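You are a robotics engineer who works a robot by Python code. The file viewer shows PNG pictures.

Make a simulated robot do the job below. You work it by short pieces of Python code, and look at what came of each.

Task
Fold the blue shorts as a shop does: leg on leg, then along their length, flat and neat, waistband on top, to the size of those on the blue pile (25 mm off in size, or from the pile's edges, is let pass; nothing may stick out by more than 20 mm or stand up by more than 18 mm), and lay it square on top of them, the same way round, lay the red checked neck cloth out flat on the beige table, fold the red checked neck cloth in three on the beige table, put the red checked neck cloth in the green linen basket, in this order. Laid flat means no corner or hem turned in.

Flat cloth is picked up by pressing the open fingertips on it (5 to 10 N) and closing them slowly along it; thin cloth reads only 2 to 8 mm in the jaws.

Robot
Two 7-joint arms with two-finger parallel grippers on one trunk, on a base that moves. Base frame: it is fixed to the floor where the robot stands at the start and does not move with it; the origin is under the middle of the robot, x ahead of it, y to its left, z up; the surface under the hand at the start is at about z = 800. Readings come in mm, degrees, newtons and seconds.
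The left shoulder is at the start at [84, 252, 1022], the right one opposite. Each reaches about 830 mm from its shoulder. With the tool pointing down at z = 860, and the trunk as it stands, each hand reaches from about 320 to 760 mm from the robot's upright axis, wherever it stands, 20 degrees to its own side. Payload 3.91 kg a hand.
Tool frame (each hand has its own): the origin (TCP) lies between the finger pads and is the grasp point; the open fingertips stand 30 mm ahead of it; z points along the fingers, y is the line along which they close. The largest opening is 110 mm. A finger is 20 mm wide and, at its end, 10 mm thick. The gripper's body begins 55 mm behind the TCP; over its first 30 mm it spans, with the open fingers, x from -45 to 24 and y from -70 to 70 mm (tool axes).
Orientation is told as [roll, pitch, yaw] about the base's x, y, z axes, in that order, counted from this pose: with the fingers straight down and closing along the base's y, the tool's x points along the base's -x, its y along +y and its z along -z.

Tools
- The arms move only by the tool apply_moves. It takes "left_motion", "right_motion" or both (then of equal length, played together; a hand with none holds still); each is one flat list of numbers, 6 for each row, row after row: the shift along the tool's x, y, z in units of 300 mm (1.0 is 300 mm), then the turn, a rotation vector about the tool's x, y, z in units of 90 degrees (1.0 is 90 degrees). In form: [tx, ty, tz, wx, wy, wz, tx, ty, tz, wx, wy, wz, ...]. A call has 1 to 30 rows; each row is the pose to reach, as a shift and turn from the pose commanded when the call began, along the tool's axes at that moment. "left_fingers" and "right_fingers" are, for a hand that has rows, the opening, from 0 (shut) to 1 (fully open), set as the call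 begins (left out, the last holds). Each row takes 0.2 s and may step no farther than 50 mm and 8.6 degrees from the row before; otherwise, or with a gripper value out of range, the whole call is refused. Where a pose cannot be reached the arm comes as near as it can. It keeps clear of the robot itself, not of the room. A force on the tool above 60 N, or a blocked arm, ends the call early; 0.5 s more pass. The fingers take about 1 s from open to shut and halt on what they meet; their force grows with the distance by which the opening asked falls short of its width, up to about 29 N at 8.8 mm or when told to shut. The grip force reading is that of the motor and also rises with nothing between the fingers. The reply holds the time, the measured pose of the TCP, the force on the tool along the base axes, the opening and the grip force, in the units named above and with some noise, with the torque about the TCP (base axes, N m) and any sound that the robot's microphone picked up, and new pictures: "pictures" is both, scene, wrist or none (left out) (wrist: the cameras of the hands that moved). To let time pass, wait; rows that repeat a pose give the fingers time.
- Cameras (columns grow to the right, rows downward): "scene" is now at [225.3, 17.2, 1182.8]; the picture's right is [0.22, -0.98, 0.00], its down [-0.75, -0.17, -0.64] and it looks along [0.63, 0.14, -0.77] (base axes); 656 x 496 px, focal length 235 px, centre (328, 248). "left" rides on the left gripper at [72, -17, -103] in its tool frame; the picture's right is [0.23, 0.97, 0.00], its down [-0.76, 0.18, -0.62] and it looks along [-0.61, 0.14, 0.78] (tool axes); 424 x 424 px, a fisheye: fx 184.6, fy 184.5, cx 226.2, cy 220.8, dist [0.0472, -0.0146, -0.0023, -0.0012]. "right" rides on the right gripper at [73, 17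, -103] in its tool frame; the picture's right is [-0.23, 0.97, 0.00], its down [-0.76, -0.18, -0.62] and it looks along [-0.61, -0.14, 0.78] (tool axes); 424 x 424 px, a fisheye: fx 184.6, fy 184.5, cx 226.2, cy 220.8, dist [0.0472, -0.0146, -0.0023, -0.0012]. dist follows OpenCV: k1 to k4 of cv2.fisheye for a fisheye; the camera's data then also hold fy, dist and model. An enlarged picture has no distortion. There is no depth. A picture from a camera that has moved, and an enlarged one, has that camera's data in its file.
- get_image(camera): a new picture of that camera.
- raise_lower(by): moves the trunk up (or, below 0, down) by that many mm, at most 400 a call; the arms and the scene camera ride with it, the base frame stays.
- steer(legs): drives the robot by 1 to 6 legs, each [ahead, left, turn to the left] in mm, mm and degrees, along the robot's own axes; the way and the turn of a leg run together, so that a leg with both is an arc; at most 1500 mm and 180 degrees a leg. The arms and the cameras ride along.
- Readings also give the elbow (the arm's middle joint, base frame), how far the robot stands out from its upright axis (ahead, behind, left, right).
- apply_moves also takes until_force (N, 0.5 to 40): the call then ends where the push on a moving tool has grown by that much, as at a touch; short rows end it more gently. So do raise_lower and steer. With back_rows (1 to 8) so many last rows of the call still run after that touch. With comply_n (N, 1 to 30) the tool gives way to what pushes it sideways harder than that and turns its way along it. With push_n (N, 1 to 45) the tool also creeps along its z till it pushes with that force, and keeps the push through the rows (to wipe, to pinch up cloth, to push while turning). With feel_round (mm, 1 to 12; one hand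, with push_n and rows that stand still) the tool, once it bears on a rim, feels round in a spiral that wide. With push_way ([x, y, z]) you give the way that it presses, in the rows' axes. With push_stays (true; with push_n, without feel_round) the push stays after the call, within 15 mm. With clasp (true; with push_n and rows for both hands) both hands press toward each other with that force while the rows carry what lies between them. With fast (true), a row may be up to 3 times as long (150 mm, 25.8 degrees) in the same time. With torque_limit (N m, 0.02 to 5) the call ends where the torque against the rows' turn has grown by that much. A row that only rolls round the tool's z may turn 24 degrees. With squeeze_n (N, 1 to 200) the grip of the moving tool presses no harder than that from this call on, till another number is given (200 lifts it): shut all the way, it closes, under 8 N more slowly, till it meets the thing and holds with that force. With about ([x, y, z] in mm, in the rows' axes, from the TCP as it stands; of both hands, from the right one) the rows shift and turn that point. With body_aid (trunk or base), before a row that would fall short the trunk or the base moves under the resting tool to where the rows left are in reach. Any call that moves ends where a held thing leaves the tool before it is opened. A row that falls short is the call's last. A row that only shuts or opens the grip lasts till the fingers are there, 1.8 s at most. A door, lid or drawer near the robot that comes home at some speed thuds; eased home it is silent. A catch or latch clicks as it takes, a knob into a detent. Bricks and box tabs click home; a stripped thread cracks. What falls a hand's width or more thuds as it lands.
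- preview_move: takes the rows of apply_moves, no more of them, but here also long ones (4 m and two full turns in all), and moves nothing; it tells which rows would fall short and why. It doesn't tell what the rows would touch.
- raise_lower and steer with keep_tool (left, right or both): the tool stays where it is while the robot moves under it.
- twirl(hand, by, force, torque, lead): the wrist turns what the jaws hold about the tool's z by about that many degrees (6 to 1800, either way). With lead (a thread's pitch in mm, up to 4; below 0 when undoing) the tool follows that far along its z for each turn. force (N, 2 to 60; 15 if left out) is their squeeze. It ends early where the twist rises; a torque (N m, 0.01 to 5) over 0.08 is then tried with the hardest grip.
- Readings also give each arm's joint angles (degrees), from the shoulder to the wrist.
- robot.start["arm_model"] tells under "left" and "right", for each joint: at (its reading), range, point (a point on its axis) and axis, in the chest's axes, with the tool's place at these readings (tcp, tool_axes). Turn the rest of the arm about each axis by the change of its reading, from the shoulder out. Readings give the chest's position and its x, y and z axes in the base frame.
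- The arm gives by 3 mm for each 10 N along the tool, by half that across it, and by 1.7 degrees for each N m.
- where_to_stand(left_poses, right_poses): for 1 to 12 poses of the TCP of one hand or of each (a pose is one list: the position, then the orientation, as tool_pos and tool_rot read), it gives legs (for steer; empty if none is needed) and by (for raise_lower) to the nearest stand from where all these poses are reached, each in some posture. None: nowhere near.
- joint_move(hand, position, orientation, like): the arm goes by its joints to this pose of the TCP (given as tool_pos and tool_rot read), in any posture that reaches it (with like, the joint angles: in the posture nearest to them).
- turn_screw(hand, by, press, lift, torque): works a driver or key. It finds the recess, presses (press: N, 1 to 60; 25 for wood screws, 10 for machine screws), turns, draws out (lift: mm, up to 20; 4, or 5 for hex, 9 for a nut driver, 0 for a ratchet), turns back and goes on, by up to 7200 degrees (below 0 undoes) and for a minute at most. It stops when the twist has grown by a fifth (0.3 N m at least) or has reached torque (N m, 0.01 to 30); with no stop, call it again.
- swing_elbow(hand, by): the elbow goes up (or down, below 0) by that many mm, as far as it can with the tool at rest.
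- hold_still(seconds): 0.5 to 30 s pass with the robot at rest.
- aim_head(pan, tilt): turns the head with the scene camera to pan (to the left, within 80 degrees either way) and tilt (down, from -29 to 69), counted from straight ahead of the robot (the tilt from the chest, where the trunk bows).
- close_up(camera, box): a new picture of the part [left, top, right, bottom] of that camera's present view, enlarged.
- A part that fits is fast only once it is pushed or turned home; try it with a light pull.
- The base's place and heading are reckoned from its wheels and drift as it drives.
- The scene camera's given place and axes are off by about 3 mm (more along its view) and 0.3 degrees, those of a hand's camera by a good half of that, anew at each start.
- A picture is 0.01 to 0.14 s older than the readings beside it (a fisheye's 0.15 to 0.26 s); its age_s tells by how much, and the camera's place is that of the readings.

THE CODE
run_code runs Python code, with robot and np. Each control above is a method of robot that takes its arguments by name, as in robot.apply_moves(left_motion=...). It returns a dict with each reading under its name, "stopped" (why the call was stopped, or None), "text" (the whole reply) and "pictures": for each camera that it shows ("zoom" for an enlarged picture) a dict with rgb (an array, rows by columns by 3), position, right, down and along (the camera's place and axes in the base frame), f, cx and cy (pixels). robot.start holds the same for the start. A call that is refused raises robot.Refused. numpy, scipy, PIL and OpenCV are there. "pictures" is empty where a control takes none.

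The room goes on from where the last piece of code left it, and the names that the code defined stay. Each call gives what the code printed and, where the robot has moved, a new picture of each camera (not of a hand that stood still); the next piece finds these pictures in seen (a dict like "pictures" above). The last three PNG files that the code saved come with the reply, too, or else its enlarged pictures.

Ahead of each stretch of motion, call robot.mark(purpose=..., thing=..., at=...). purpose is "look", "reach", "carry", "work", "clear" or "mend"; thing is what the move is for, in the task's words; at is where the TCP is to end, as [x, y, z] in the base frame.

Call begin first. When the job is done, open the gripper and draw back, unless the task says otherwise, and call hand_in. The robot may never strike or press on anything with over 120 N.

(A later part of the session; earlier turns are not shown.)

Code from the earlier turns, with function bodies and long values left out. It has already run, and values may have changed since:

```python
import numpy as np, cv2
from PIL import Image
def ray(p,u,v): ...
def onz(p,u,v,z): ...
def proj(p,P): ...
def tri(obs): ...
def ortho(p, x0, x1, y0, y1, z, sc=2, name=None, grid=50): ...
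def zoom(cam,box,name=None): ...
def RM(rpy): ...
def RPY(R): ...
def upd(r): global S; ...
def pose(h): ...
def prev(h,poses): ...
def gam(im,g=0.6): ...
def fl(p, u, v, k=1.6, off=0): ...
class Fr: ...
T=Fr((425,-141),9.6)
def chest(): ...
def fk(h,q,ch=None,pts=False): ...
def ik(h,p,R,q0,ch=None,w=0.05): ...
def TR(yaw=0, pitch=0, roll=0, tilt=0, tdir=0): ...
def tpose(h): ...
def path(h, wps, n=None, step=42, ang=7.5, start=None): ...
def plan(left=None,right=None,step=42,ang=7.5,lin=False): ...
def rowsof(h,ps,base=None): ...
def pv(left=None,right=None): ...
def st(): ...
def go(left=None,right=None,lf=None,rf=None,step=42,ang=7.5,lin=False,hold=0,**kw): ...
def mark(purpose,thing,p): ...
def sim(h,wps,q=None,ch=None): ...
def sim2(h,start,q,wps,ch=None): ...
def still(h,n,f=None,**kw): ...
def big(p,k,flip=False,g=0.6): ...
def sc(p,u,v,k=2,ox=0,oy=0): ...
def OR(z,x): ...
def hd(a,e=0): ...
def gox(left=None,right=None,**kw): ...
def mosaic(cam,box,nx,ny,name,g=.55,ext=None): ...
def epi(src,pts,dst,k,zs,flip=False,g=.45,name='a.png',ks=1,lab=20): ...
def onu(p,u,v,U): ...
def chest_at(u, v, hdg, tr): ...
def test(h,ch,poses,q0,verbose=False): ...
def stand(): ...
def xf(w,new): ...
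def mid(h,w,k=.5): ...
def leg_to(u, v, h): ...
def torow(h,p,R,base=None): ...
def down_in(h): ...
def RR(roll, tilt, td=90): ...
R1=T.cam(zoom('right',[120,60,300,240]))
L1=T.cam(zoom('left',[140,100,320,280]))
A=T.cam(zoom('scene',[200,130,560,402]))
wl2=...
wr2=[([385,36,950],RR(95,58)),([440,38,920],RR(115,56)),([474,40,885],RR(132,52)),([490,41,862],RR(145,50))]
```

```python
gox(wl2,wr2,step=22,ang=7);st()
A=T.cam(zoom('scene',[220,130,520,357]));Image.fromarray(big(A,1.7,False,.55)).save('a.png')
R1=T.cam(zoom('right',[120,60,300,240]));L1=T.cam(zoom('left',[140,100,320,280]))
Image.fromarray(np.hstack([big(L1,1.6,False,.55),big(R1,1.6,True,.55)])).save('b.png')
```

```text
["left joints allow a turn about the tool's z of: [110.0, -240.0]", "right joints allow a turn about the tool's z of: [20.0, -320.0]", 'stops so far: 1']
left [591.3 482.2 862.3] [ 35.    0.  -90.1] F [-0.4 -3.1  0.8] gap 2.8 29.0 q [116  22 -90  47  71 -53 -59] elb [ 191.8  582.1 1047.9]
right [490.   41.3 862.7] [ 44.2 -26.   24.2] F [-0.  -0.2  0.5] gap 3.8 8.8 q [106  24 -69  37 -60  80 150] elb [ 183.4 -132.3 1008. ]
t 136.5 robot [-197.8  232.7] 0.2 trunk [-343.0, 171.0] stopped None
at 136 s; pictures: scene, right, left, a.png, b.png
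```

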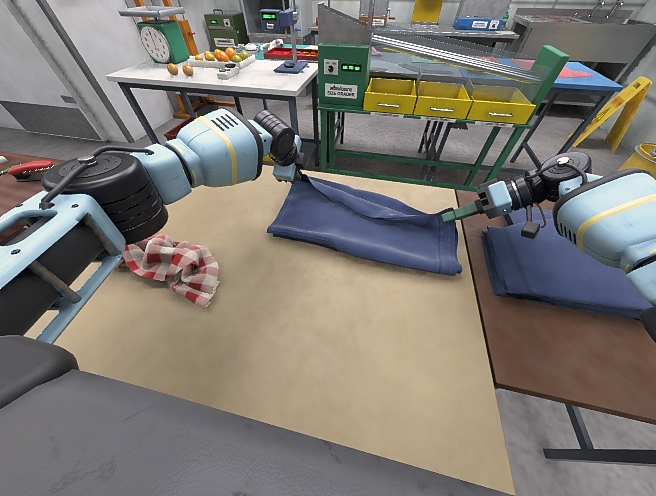

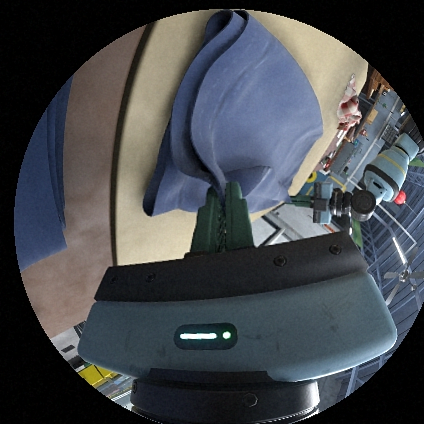

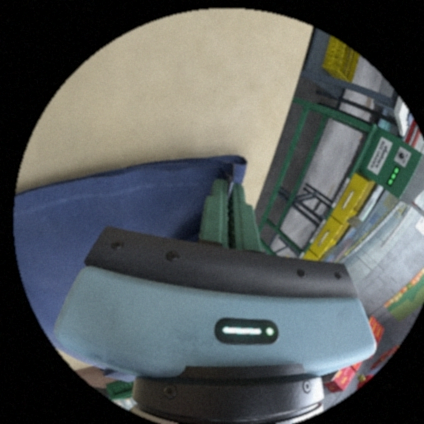

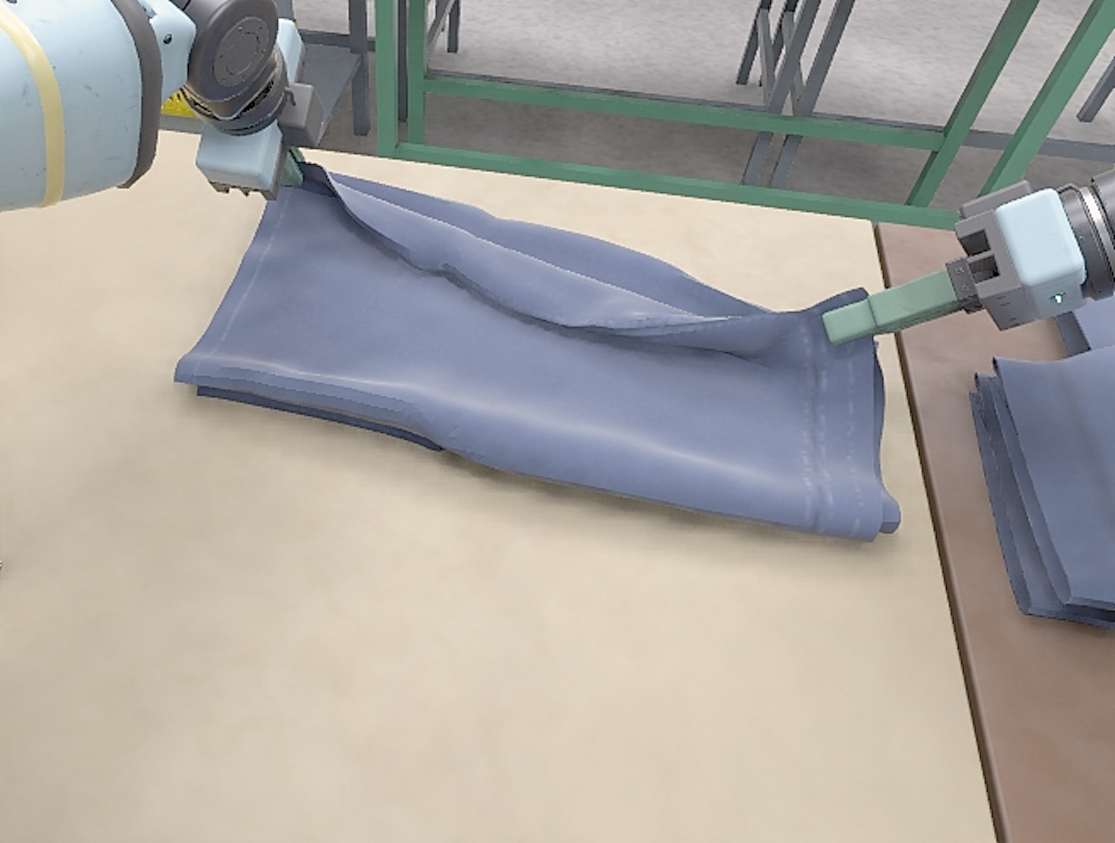

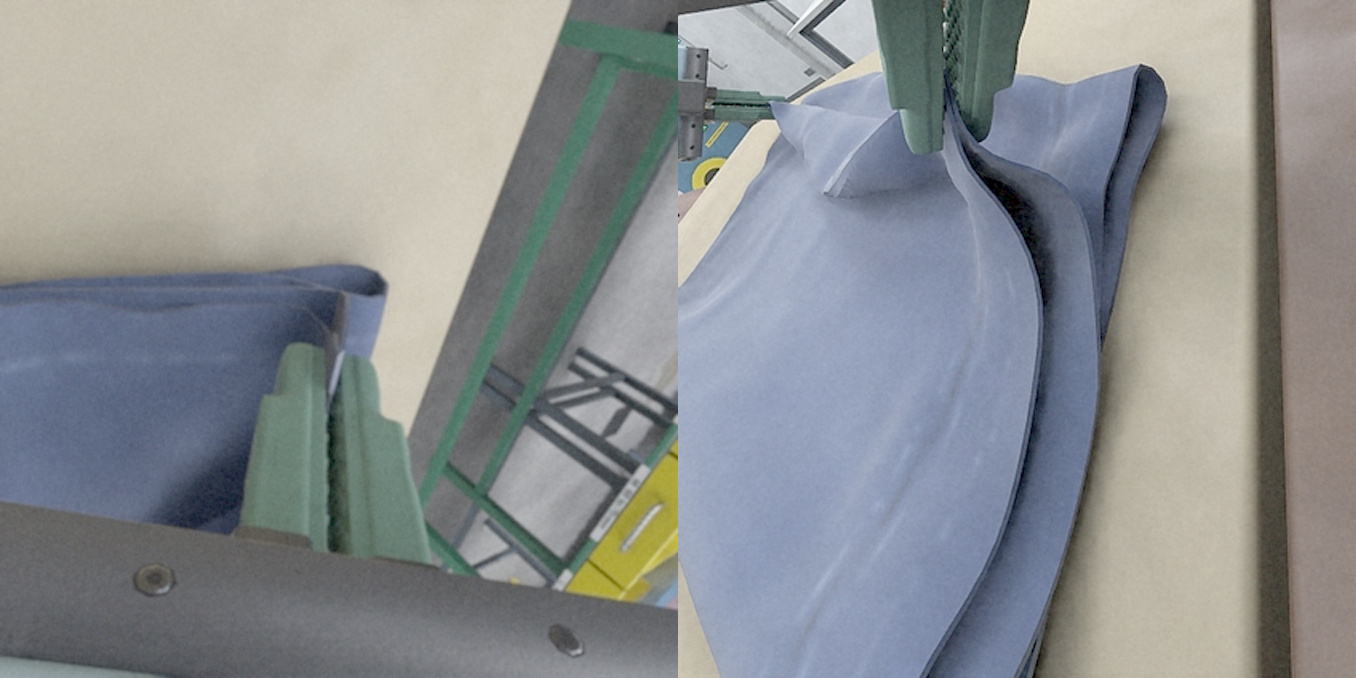

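```python
gox([([590,478,850],TR(-90,tilt=35))],[([497,37,853],RR(152,50))],step=10)
mark('clear','blue shorts',[615,478,900])
still('left',1,44)
gox([([618,478,858],TR(-90,tilt=40)),([615,478,900],TR(-90,tilt=40))],step=12);st()
A=T.cam(zoom('scene',[220,130,520,357]));Image.fromarray(big(A,1.7,False,.55)).save('a.png')
```

```text
["left joints allow a turn about the tool's z of: [110.0, -240.0]", "right joints allow a turn about the tool's z of: [20.0, -320.0]", 'stops so far: 1']
["left joints allow a turn about the tool's z of: [110.0, -240.0]", 'stops so far: 1']
["left joints allow a turn about the tool's z of: [110.0, -240.0]", 'stops so far: 1']
left [615.7 477.8 899.8] [ 40.1   0.  -90.1] F [ 0.2 -2.5  1. ] gap 43.8 0.0 q [117  19 -88  42  69 -51 -62] elb [ 197.   565.2 1057.9]
right [496.8  37.3 852.7] [ 46.4 -21.1  19.2] F [-0.2 -0.2  0. ] gap 3.8 9.4 q [107  20 -69  28 -60  83 152] elb [ 191.  -111.5 1010. ]
t 139.9 robot [-197.9  232.8] 0.2 trunk [-343.0, 171.0] stopped None
at 140 s; pictures: scene, right, left, a.png
```

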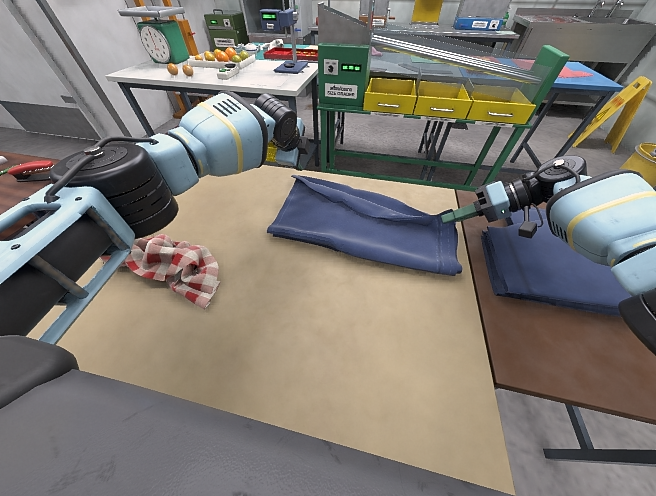

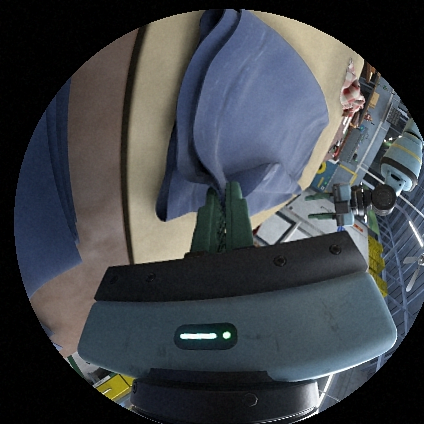

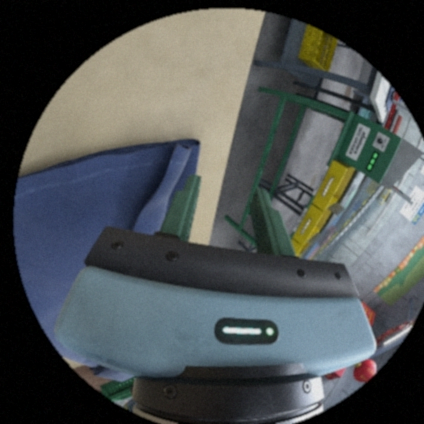

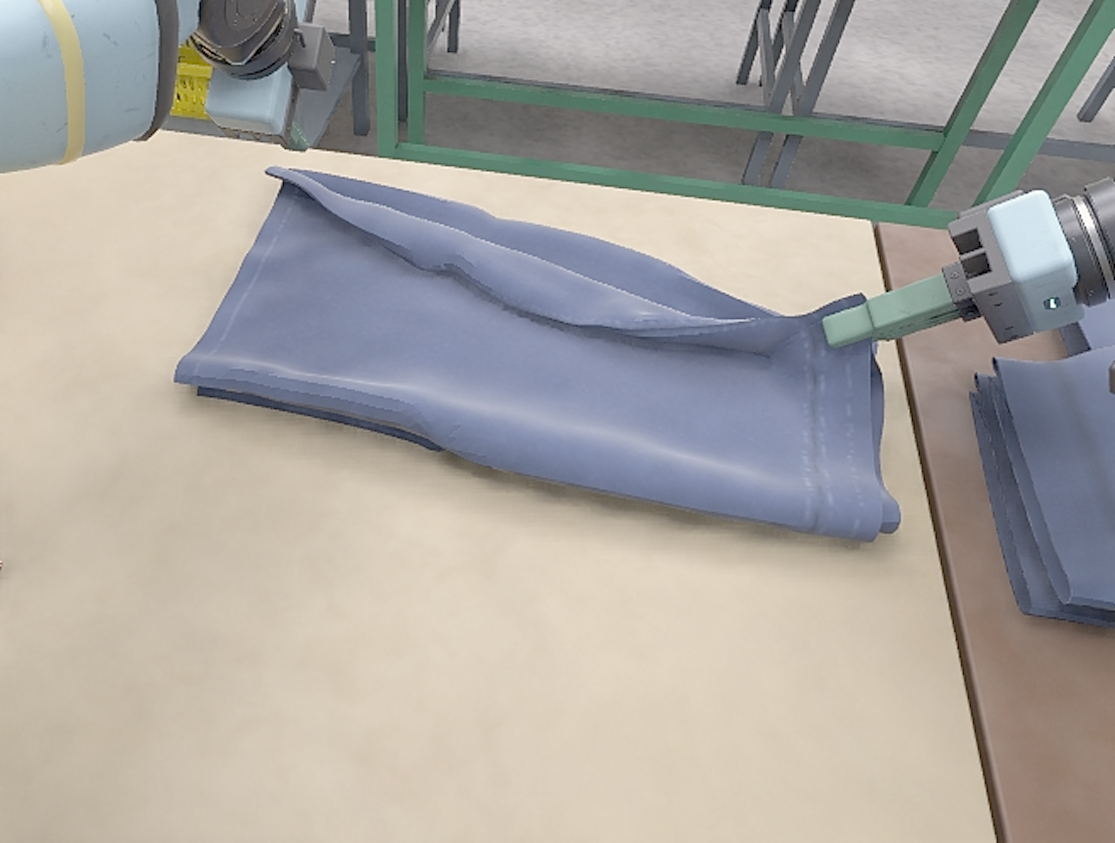

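```python
for n,uv in {'edge1':(437,270),'edge2':(570,325),'edge3':(690,335),'edge0':(350,222),'crest':(540,264),'crest2':(420,215),'lower edge':(600,237)}.items():
    print(n,onz(*sc(A,*uv,1.7),815),onz(*sc(A,*uv,1.7),830))
R1=T.cam(zoom('right',[200,110,320,230]));L1=T.cam(zoom('left',[110,130,230,250]))
Image.fromarray(np.hstack([big(L1,1.6,False,.55),big(R1,1.6,True,.55)])).save('b.png')
```

```text
edge1 [534.1 340.4 815. ] [515.8 337.2 830. ]
edge2 [494.8 234.1 815. ] [477.9 234.6 830. ]
edge3 [503.6 149.3 815. ] [486.4 152.7 830. ]
edge0 [578.  421.8 815. ] [558.2 415.7 830. ]
crest [559.2 264.  815. ] [540.  263.4 830. ]
crest2 [600.1 368.2 815. ] [579.5 363.9 830. ]
lower edge [603.9 221.5 815. ] [583.2 222.4 830. ]
at 140 s; pictures: b.png
```

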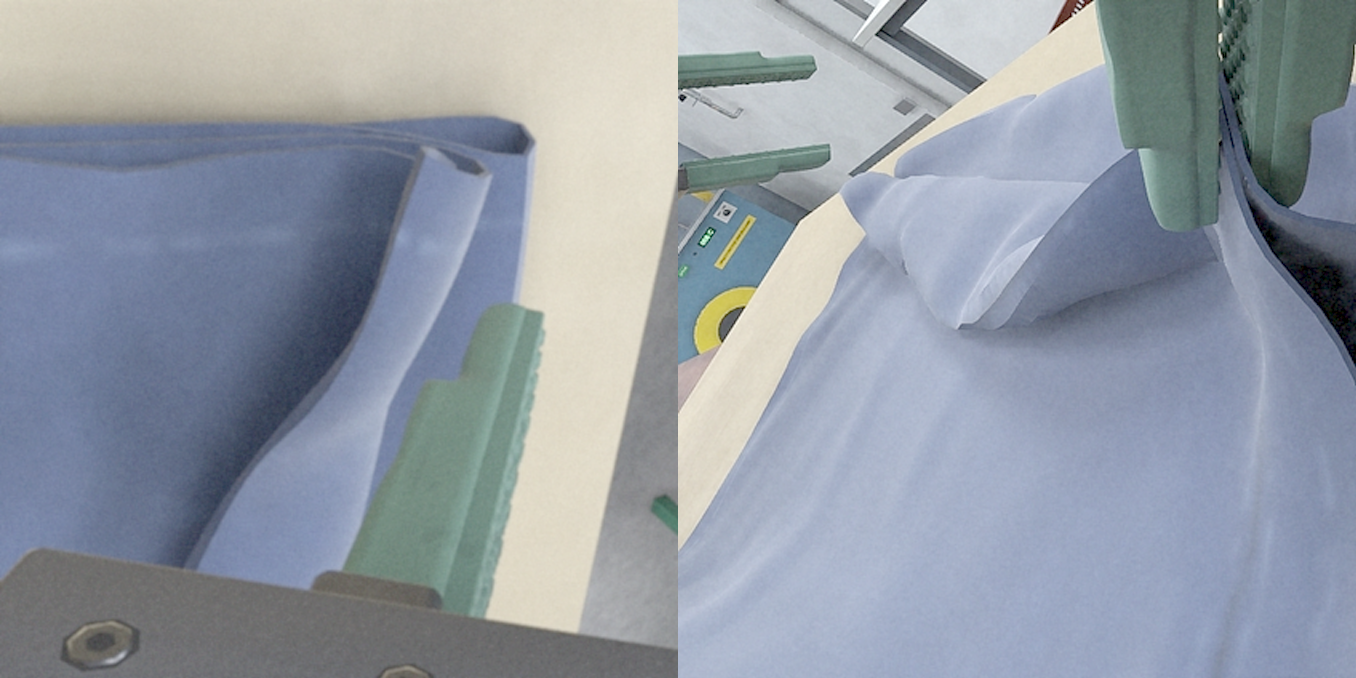

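```python
Rs=TR(-180,tilt=45,tdir=-8)
w1=[([520,400,915],TR(-135,tilt=42)),([440,280,880],Rs),([445,262,840],Rs)]
w2=[([500,258,840],Rs),([550,258,848],Rs),([590,258,856],TR(-180,tilt=50,tdir=-10))]
print(pv(w1+w2))
mark('work','blue shorts',w2[-1][0])
if 'every' in pv(w1+w2):
    go(w1,lf=60,step=35);go(w2,step=15);st()
    A=T.cam(zoom('scene',[220,130,520,357]));Image.fromarray(big(A,1.7,False,.55)).save('a.png')
    R1=T.cam(zoom('right',[200,110,320,230]));L1=T.cam(zoom('left',[140,100,320,280]))
    Image.fromarray(np.hstack([big(L1,1.6,False,.55),big(R1,1.6,True,.55)])).save('b.png')
```

```text
every row is in reach
["left joints allow a turn about the tool's z of: [110.0, -330.0]", 'stops so far: 1']
["left joints allow a turn about the tool's z of: [70.0, -330.0]", 'stops so far: 1']
left [589.6 257.5 856.8] [  11.9   49.2 -174.7] F [-0.1 -3.4  1.2] gap 59.8 0.2 q [ 118    2 -108   46   58  -38 -111] elb [ 207.4  465.  1052.8]
right [496.9  37.3 852.7] [ 46.3 -21.1  19.2] F [-0.1 -0.3 -0.1] gap 3.8 8.8 q [107  21 -69  28 -60  82 152] elb [ 190.9 -112.3 1010. ]
t 145.9 robot [-197.8  232.6] 0.2 trunk [-343.0, 171.0] stopped None
at 146 s; pictures: scene, left, a.png, b.png
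```

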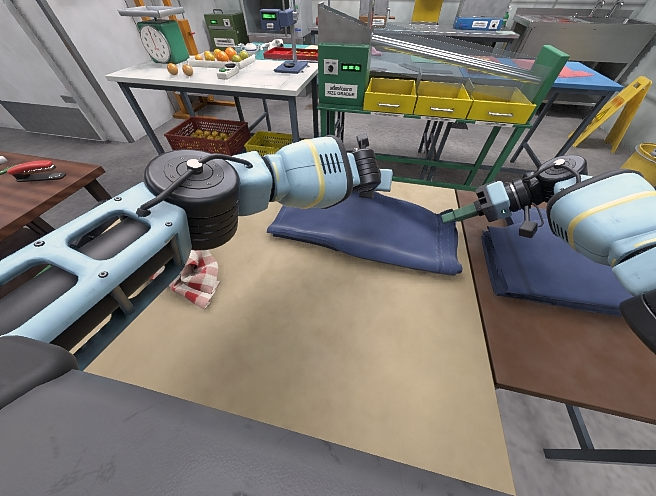

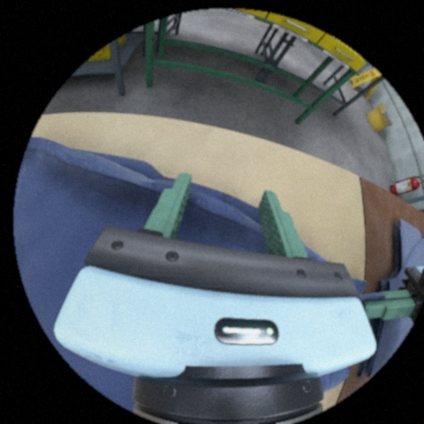

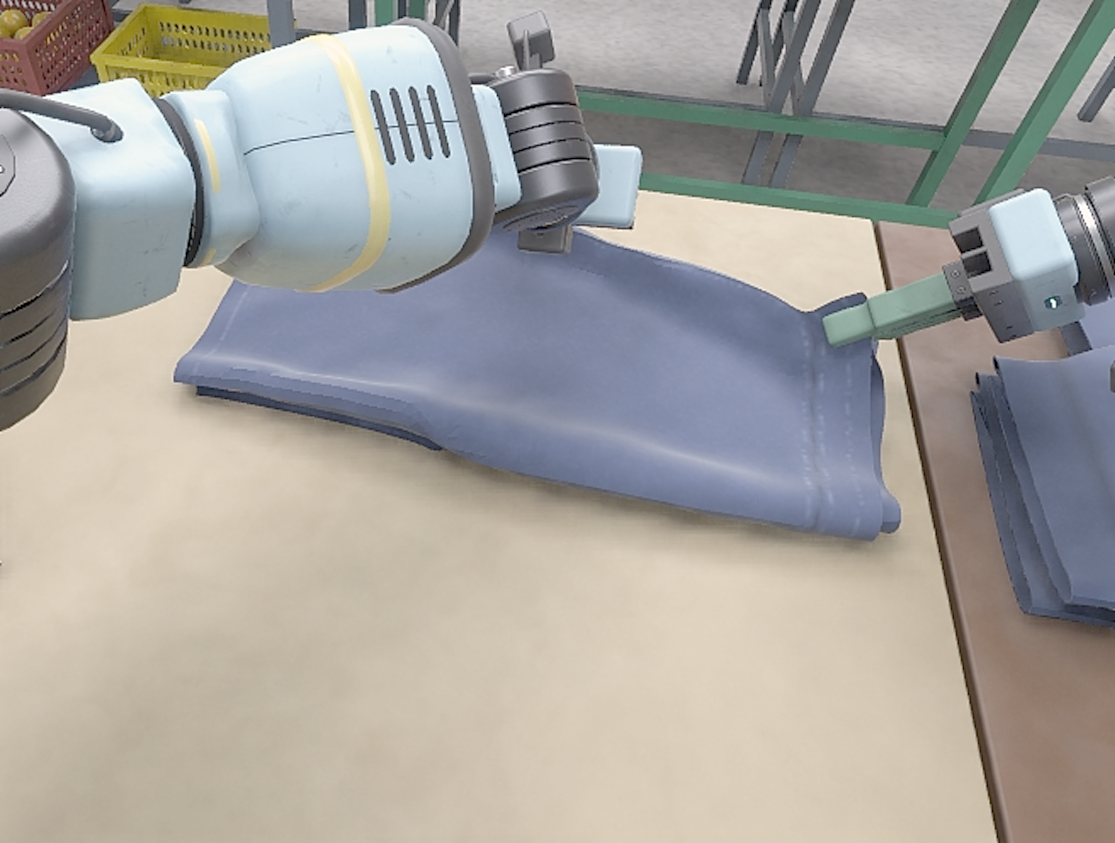

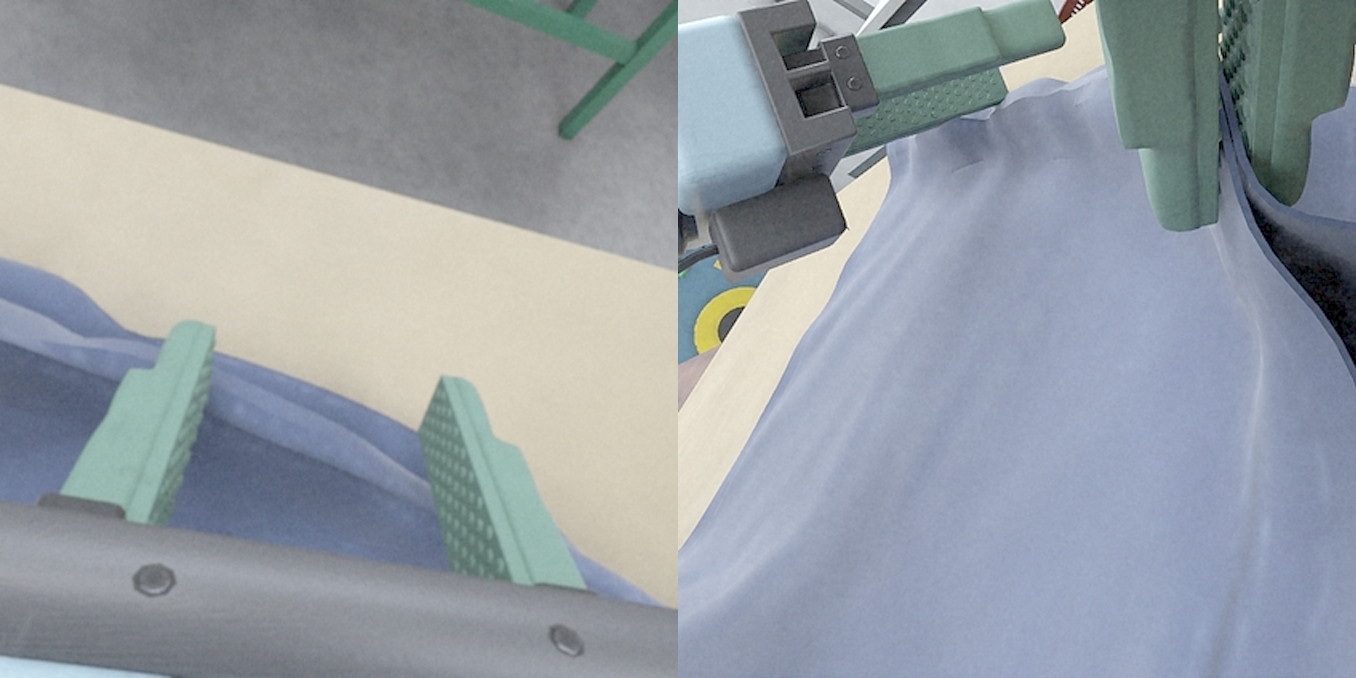

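```python
mark('clear','blue shorts',[480,-30,930])
p,R=tpose('right');z=R[:,2]
still('right',1,26)
wr=[(p-z*25+[0,-8,-4],R),(p-z*55+[0,-18,-6],R),([470,-40,960],RR(150,40))]
pl,Rl=tpose('left')
wl=[(pl+[-3,5,40],Rl),([540,400,950],TR(-170,tilt=42)),([480,600,990],TR(-150,tilt=30))]
gox(wl,wr,step=35);st()
ortho(T.cam(robot.get_image(camera='scene')['pictures']['scene']),250,720,-100,600,808,1.7,'b.png',50)
A=T.cam(zoom('scene',[250,140,490,321]));Image.fromarray(big(A,1.7,False,.55)).save('a.png')
```

```text
["right joints allow a turn about the tool's z of: [20.0, -320.0]", 'stops so far: 1']
["left joints allow a turn about the tool's z of: [50.0, -290.0]", "right joints allow a turn about the tool's z of: [10.0, -330.0]", 'stops so far: 1']
left [480.6 598.5 990.7] [  16.    25.5 -146.4] F [ 0.4 -2.   0.8] gap 59.8 0.0 q [ 138   50 -104   80   86  -66 -119] elb [ 101.1  718.1 1142.1]
right [470.3 -40.9 958.7] [ 36.2 -18.5  23.7] F [ 0.1  0.3 -0.1] gap 25.5 0.1 q [117  35 -72  47 -64  90 164] elb [ 165.9 -189.2 1065.1]
t 149.4 robot [-197.8  232.6] 0.2 trunk [-343.0, 171.0] stopped None
at 149 s; pictures: scene, right, left, b.png, a.png
```

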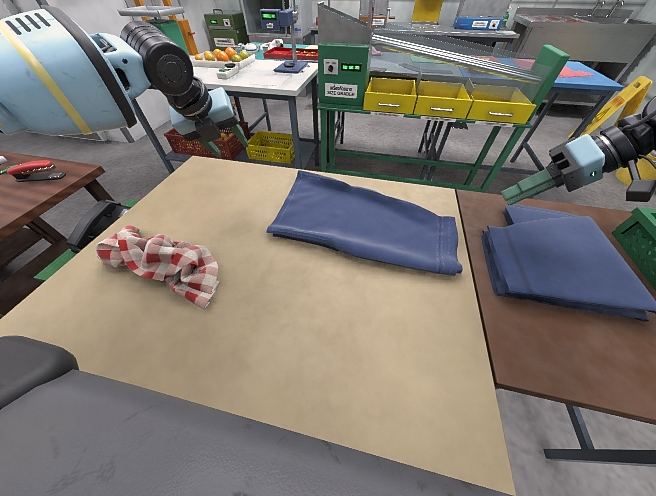

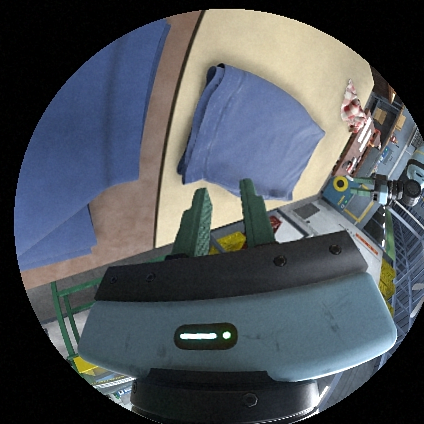

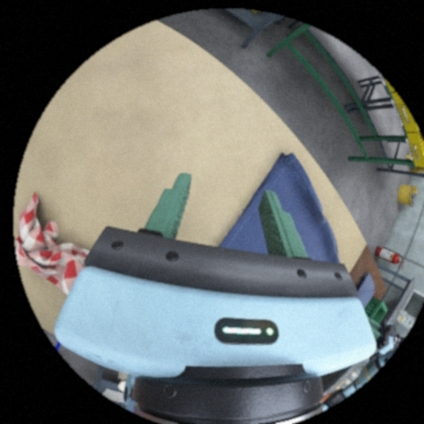

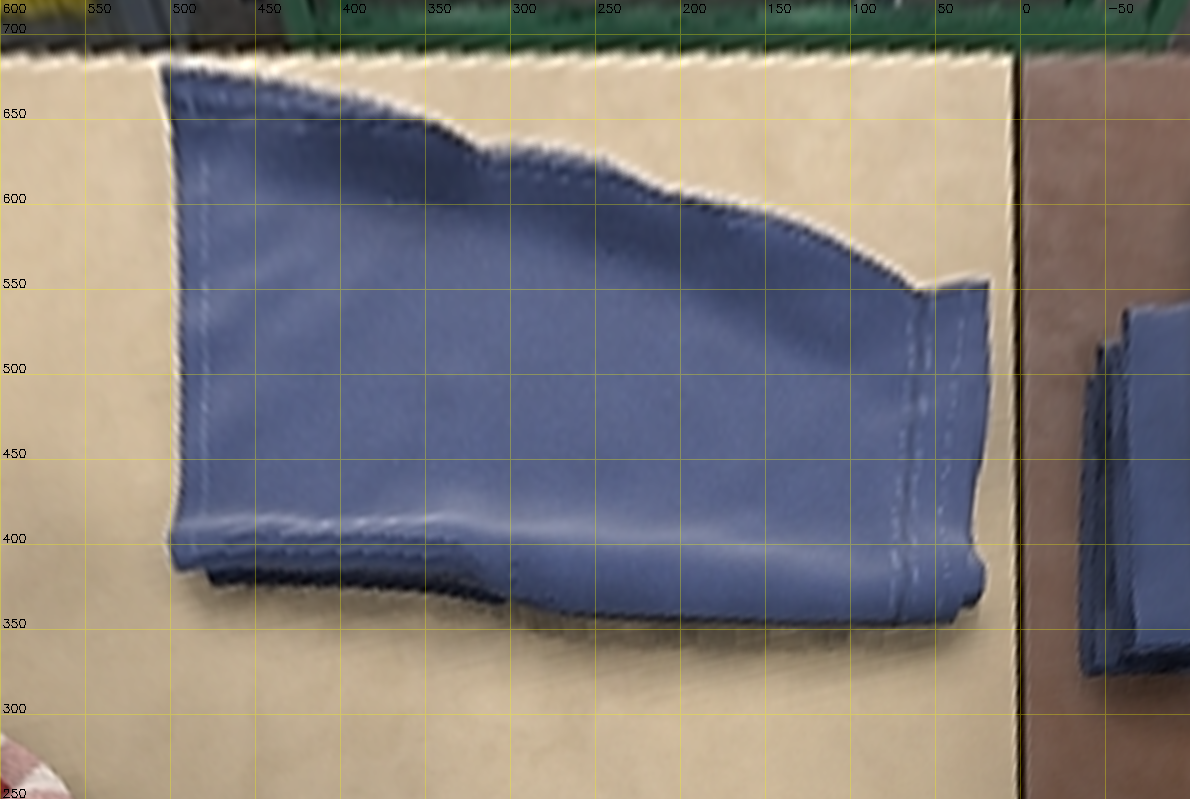

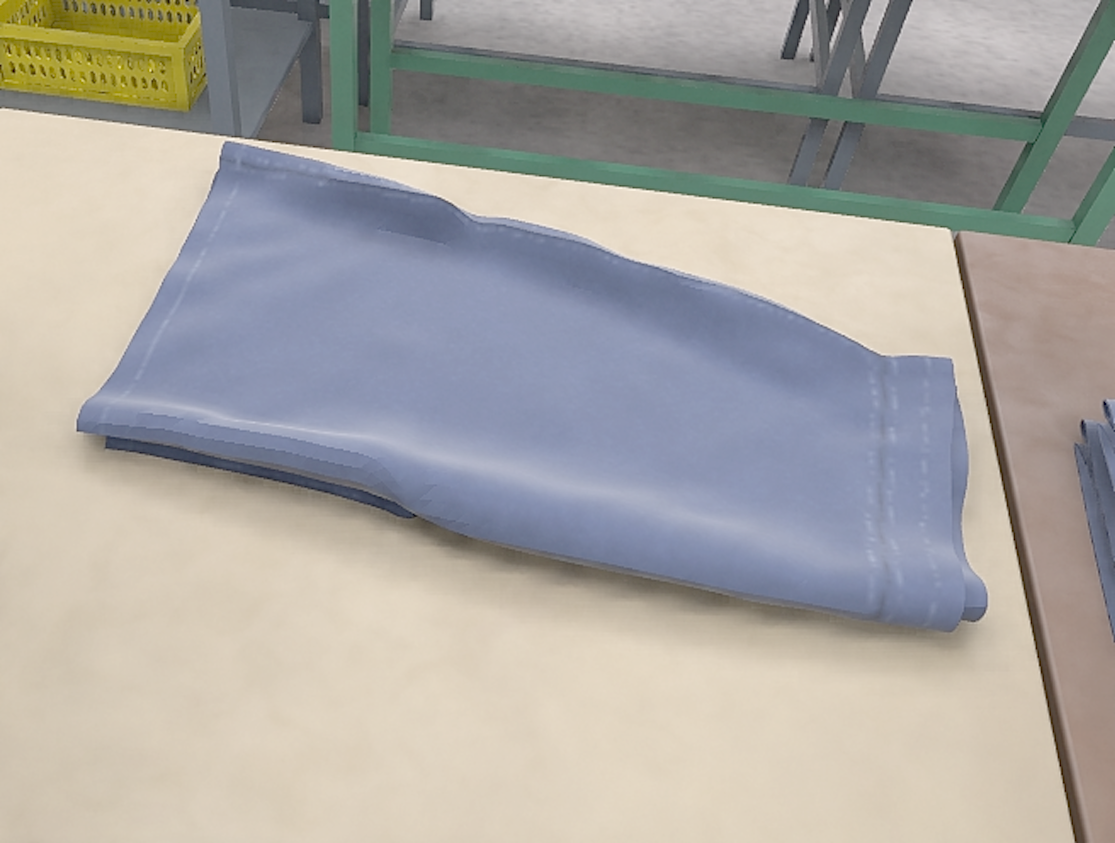

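```python
R1=T.cam(zoom('right',[160,50,330,220]));L1=T.cam(zoom('left',[240,135,340,235]));R2=T.cam(zoom('right',[165,50,255,140]));R3=T.cam(zoom('right',[165,125,245,205]))
Image.fromarray(np.hstack([big(R1,1.6,True,.55),big(L1,1.6,False,.55)])).save('a.png')
Image.fromarray(np.hstack([big(R2,1.6,True,.55),big(R3,1.6,True,.55)])).save('b.png')
```

```text
at 149 s; pictures: a.png, b.png
```

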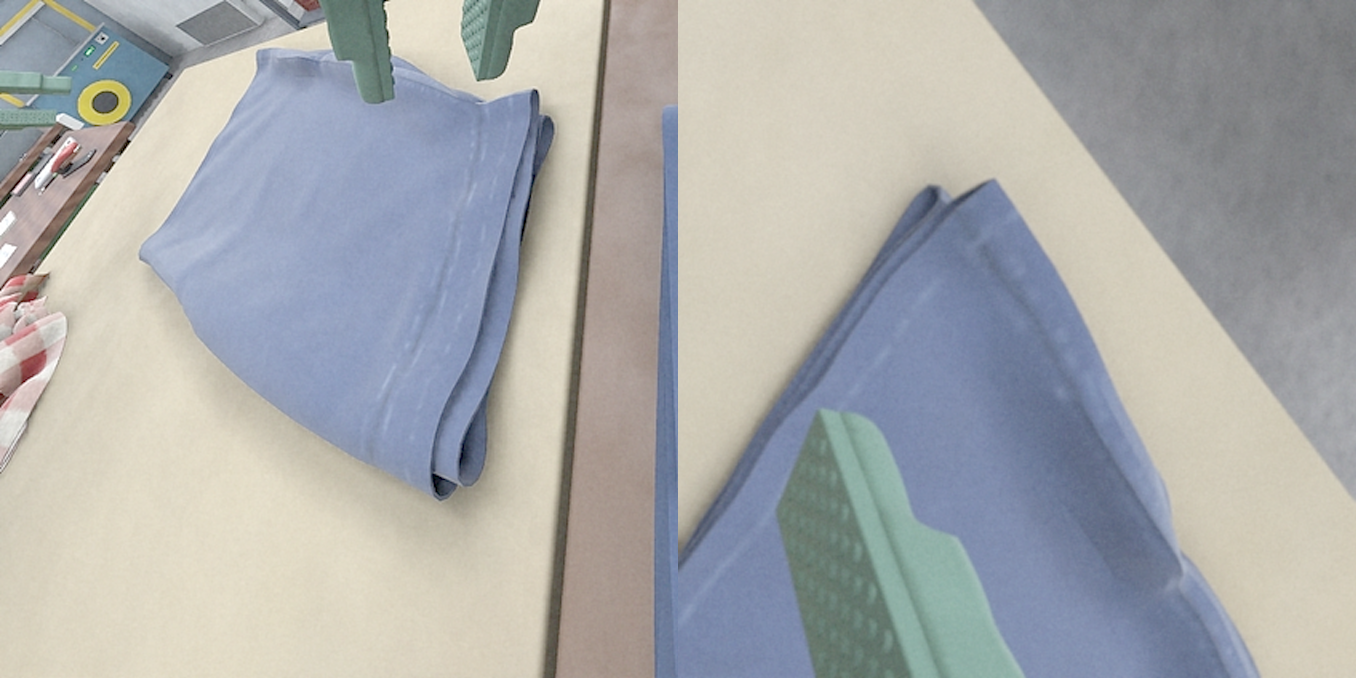

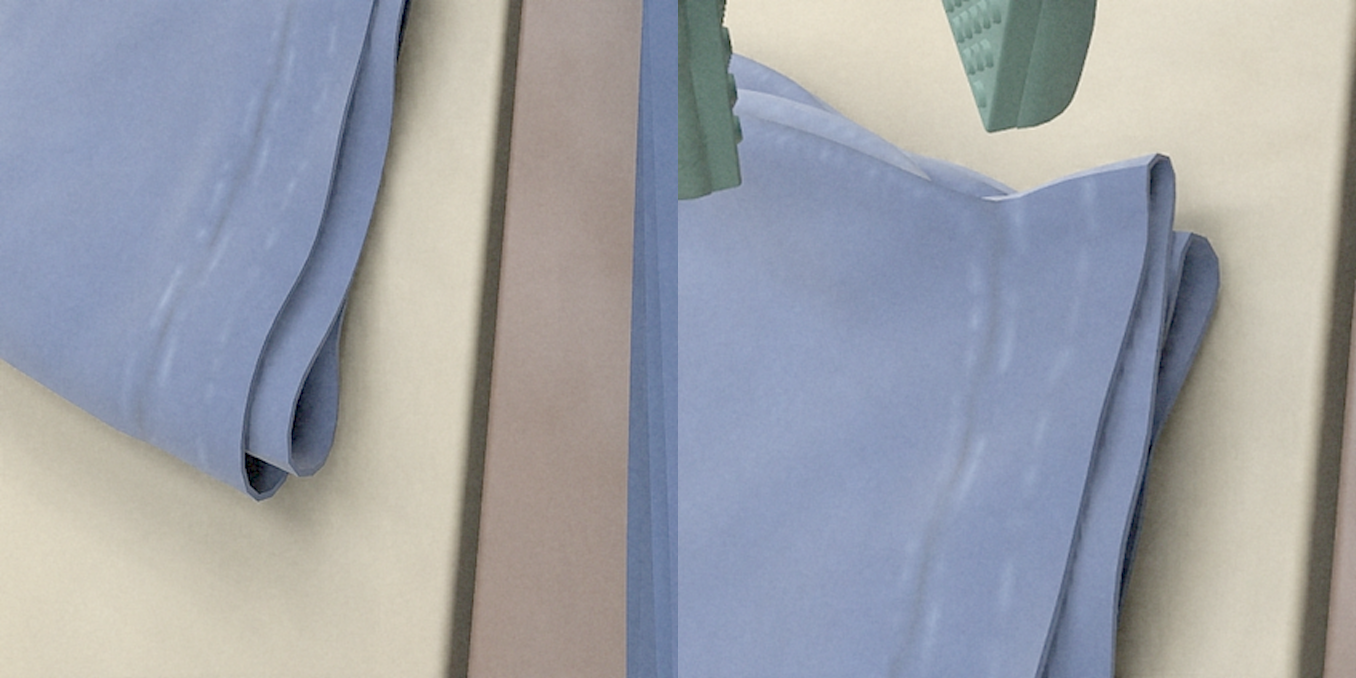

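```python
for n,o in {'waist corner top':[sc(A,951,359,1.7),fl(R3,1160,155,1.6,678)],
 'fold outer':[sc(A,957,628,1.7),fl(R2,258,497,1.6)],
 'fold inner':[sc(A,980,620,1.7),fl(R2,305,475,1.6)],
 'hem corner top':[sc(A,226,142,1.7),sc(L1,995,180,1.6,678)],
 'hem corner top r':[sc(A,226,142,1.7),fl(R1,259,51,1.6)],
 'hem inner':[sc(A,78,430,1.7),fl(R1,140,258,1.6)],
 'notch':[sc(A,472,218,1.7),sc(L1,1185,562,1.6,678)],
 'band far':[sc(A,884,357,1.7),fl(R3,995,198,1.6,678)],
 }.items():
    P,e=tri(o);print(n,P,np.round(e,1))
print(onz(*fl(R3,1205,240,1.6,678),812),onz(*sc(L1,933,186,1.6,678),808))
B=T.cam(zoom('scene',[470,190,656,331]));Image.fromarray(big(B,1.7,False,.55)).save('a.png')
R4=T.cam(robot.get_image(camera='right')['pictures']['right'])
ortho(R4,300,700,-380,100,820,2.2,'b.png',50);ortho(B,300,700,-380,100,820,2.2,'c.png',50)
```

```text
waist corner top [544.1  20.4 813.2] [1.6 1.6]
fold outer [357.4  35.6 806.3] [0.5 0.5]
fold inner [365.   24.1 806. ] [0.5 0.5]
hem corner top [649.9 491.1 827.3] [0.8 0.8]
hem corner top r [667.2 499.  809.3] [4.9 4.9]
hem inner [391.1 499.7 797.6] [1.2 1.2]
notch [616.6 311.9 818.1] [2.4 2.4]
band far [535.9  58.9 815. ] [1. 1.]
[522.9   6.9 812. ] [644.9 497.1 808. ]
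at 149 s; pictures: a.png, b.png, c.png
```

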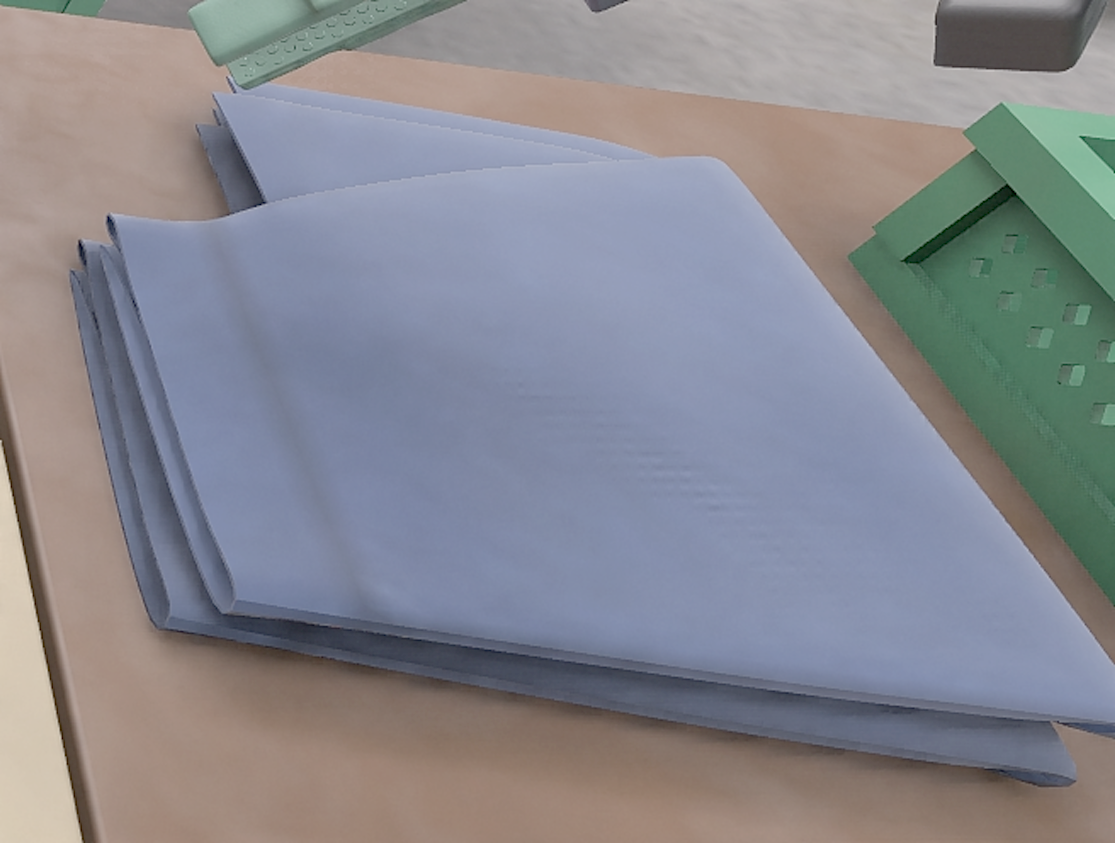

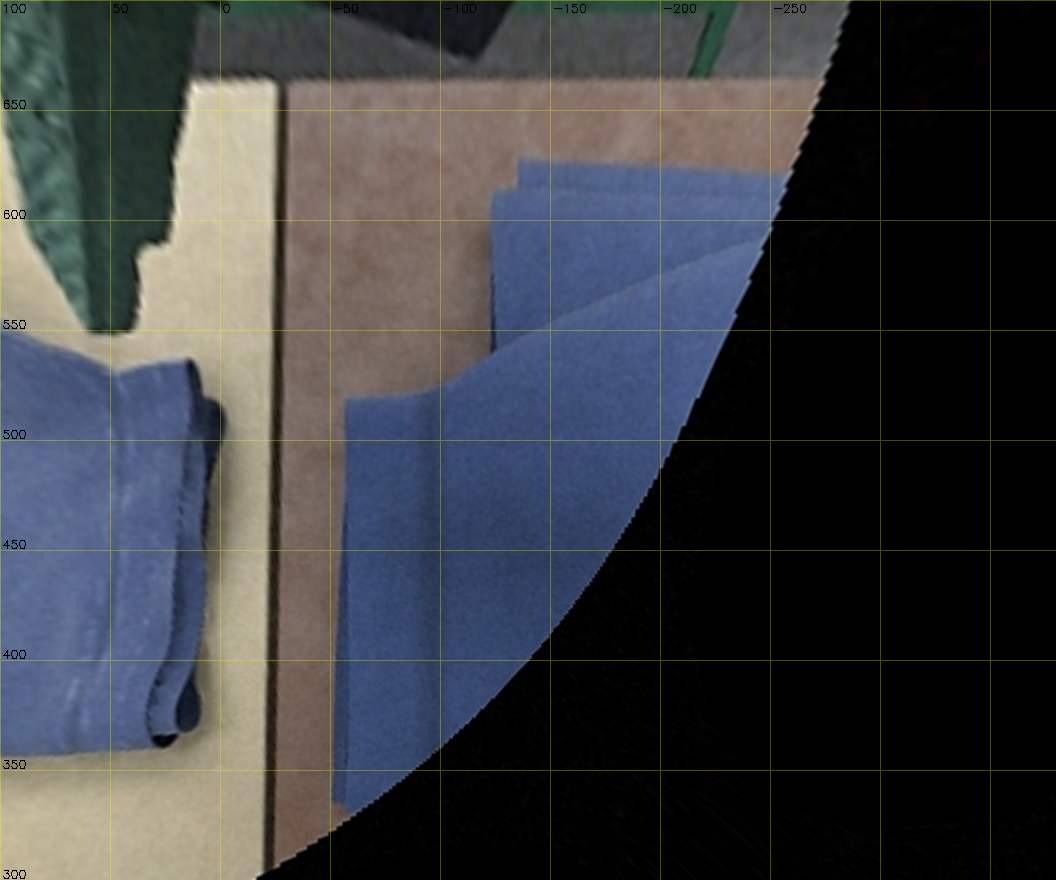

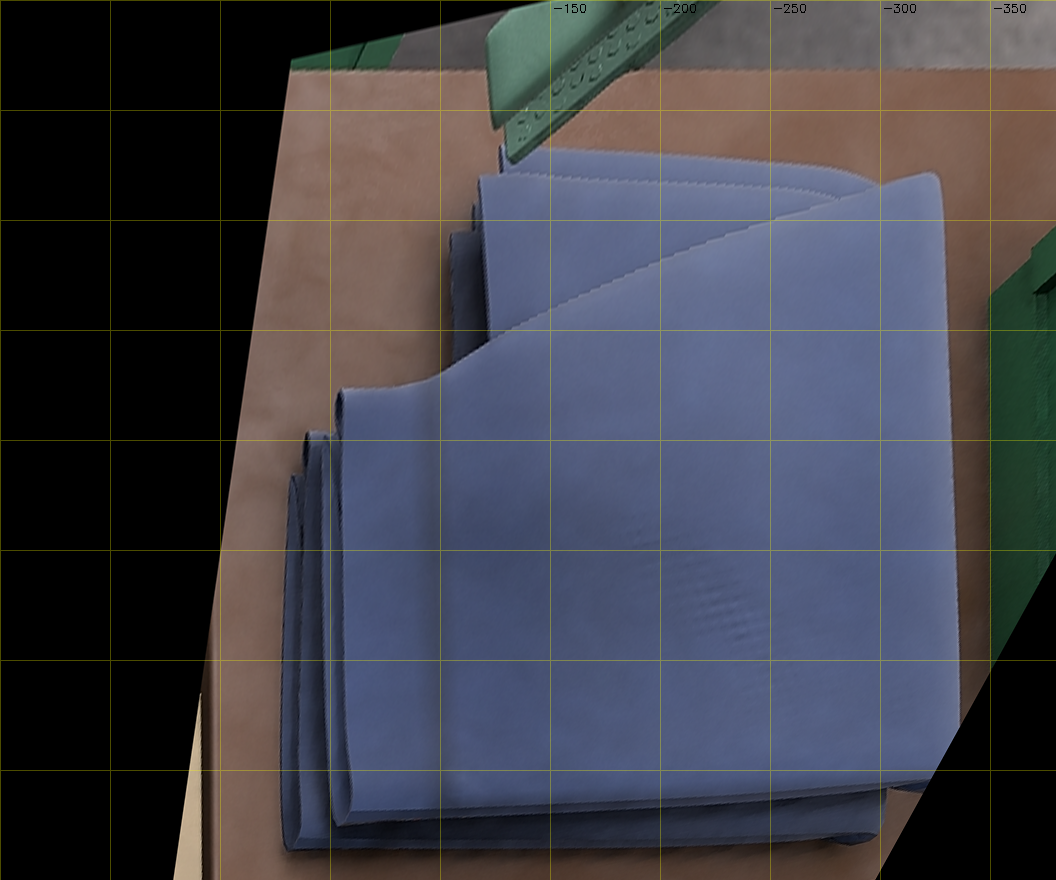

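```python
Rg=TR(-180,tilt=10,tdir=90)
wr=[([465,-10,950],RR(80,28)),([463,28,890],Rg)]
sim('right',wr+[([463,30,830],Rg)])
print(pv(right=wr+[([463,30,830],Rg)]))
mark('reach','blue shorts',[463,30,832])
gox(right=wr,rf=54,ang=8);st()
R1=T.cam(zoom('right',[150,110,310,270]));ortho(R1,380,560,-60,130,806,4.5,'a.png',25)
```

```text
right [465. -10. 950.] [120  34 -78  56 -71  88 103] err 0.0 0.0 elbow [ 170.5 -182.3 1077.3]
right [463.  28. 890.] [121  27 -89  59 -82  85  32] err 0.0 0.0 elbow [ 187.9 -144.9 1075.7]
right [463.  30. 830.] [116  26 -91  58 -84  79  31] err 0.0 0.0 elbow [ 188.1 -140.2 1047. ]
every row is in reach
["right joints allow a turn about the tool's z of: [140.0, -200.0]", 'stops so far: 1']
left [480.3 599.  990.6] [  15.9   25.6 -146.4] F [ 0.1 -1.9  0.8] gap 59.8 0.0 q [ 138   50 -104   80   86  -66 -118] elb [ 101.1  718.1 1142.1]
right [462.6  28.7 891. ] [-10.    0.4 179.8] F [ 0.2 -0.   0. ] gap 53.5 0.2 q [116  26 -79  60 -90  89  33] elb [ 186.7 -143.1 1055. ]
t 153.8 robot [-197.8  232.7] 0.2 trunk [-343.0, 171.0] stopped None
at 154 s; pictures: scene, right, a.png
```

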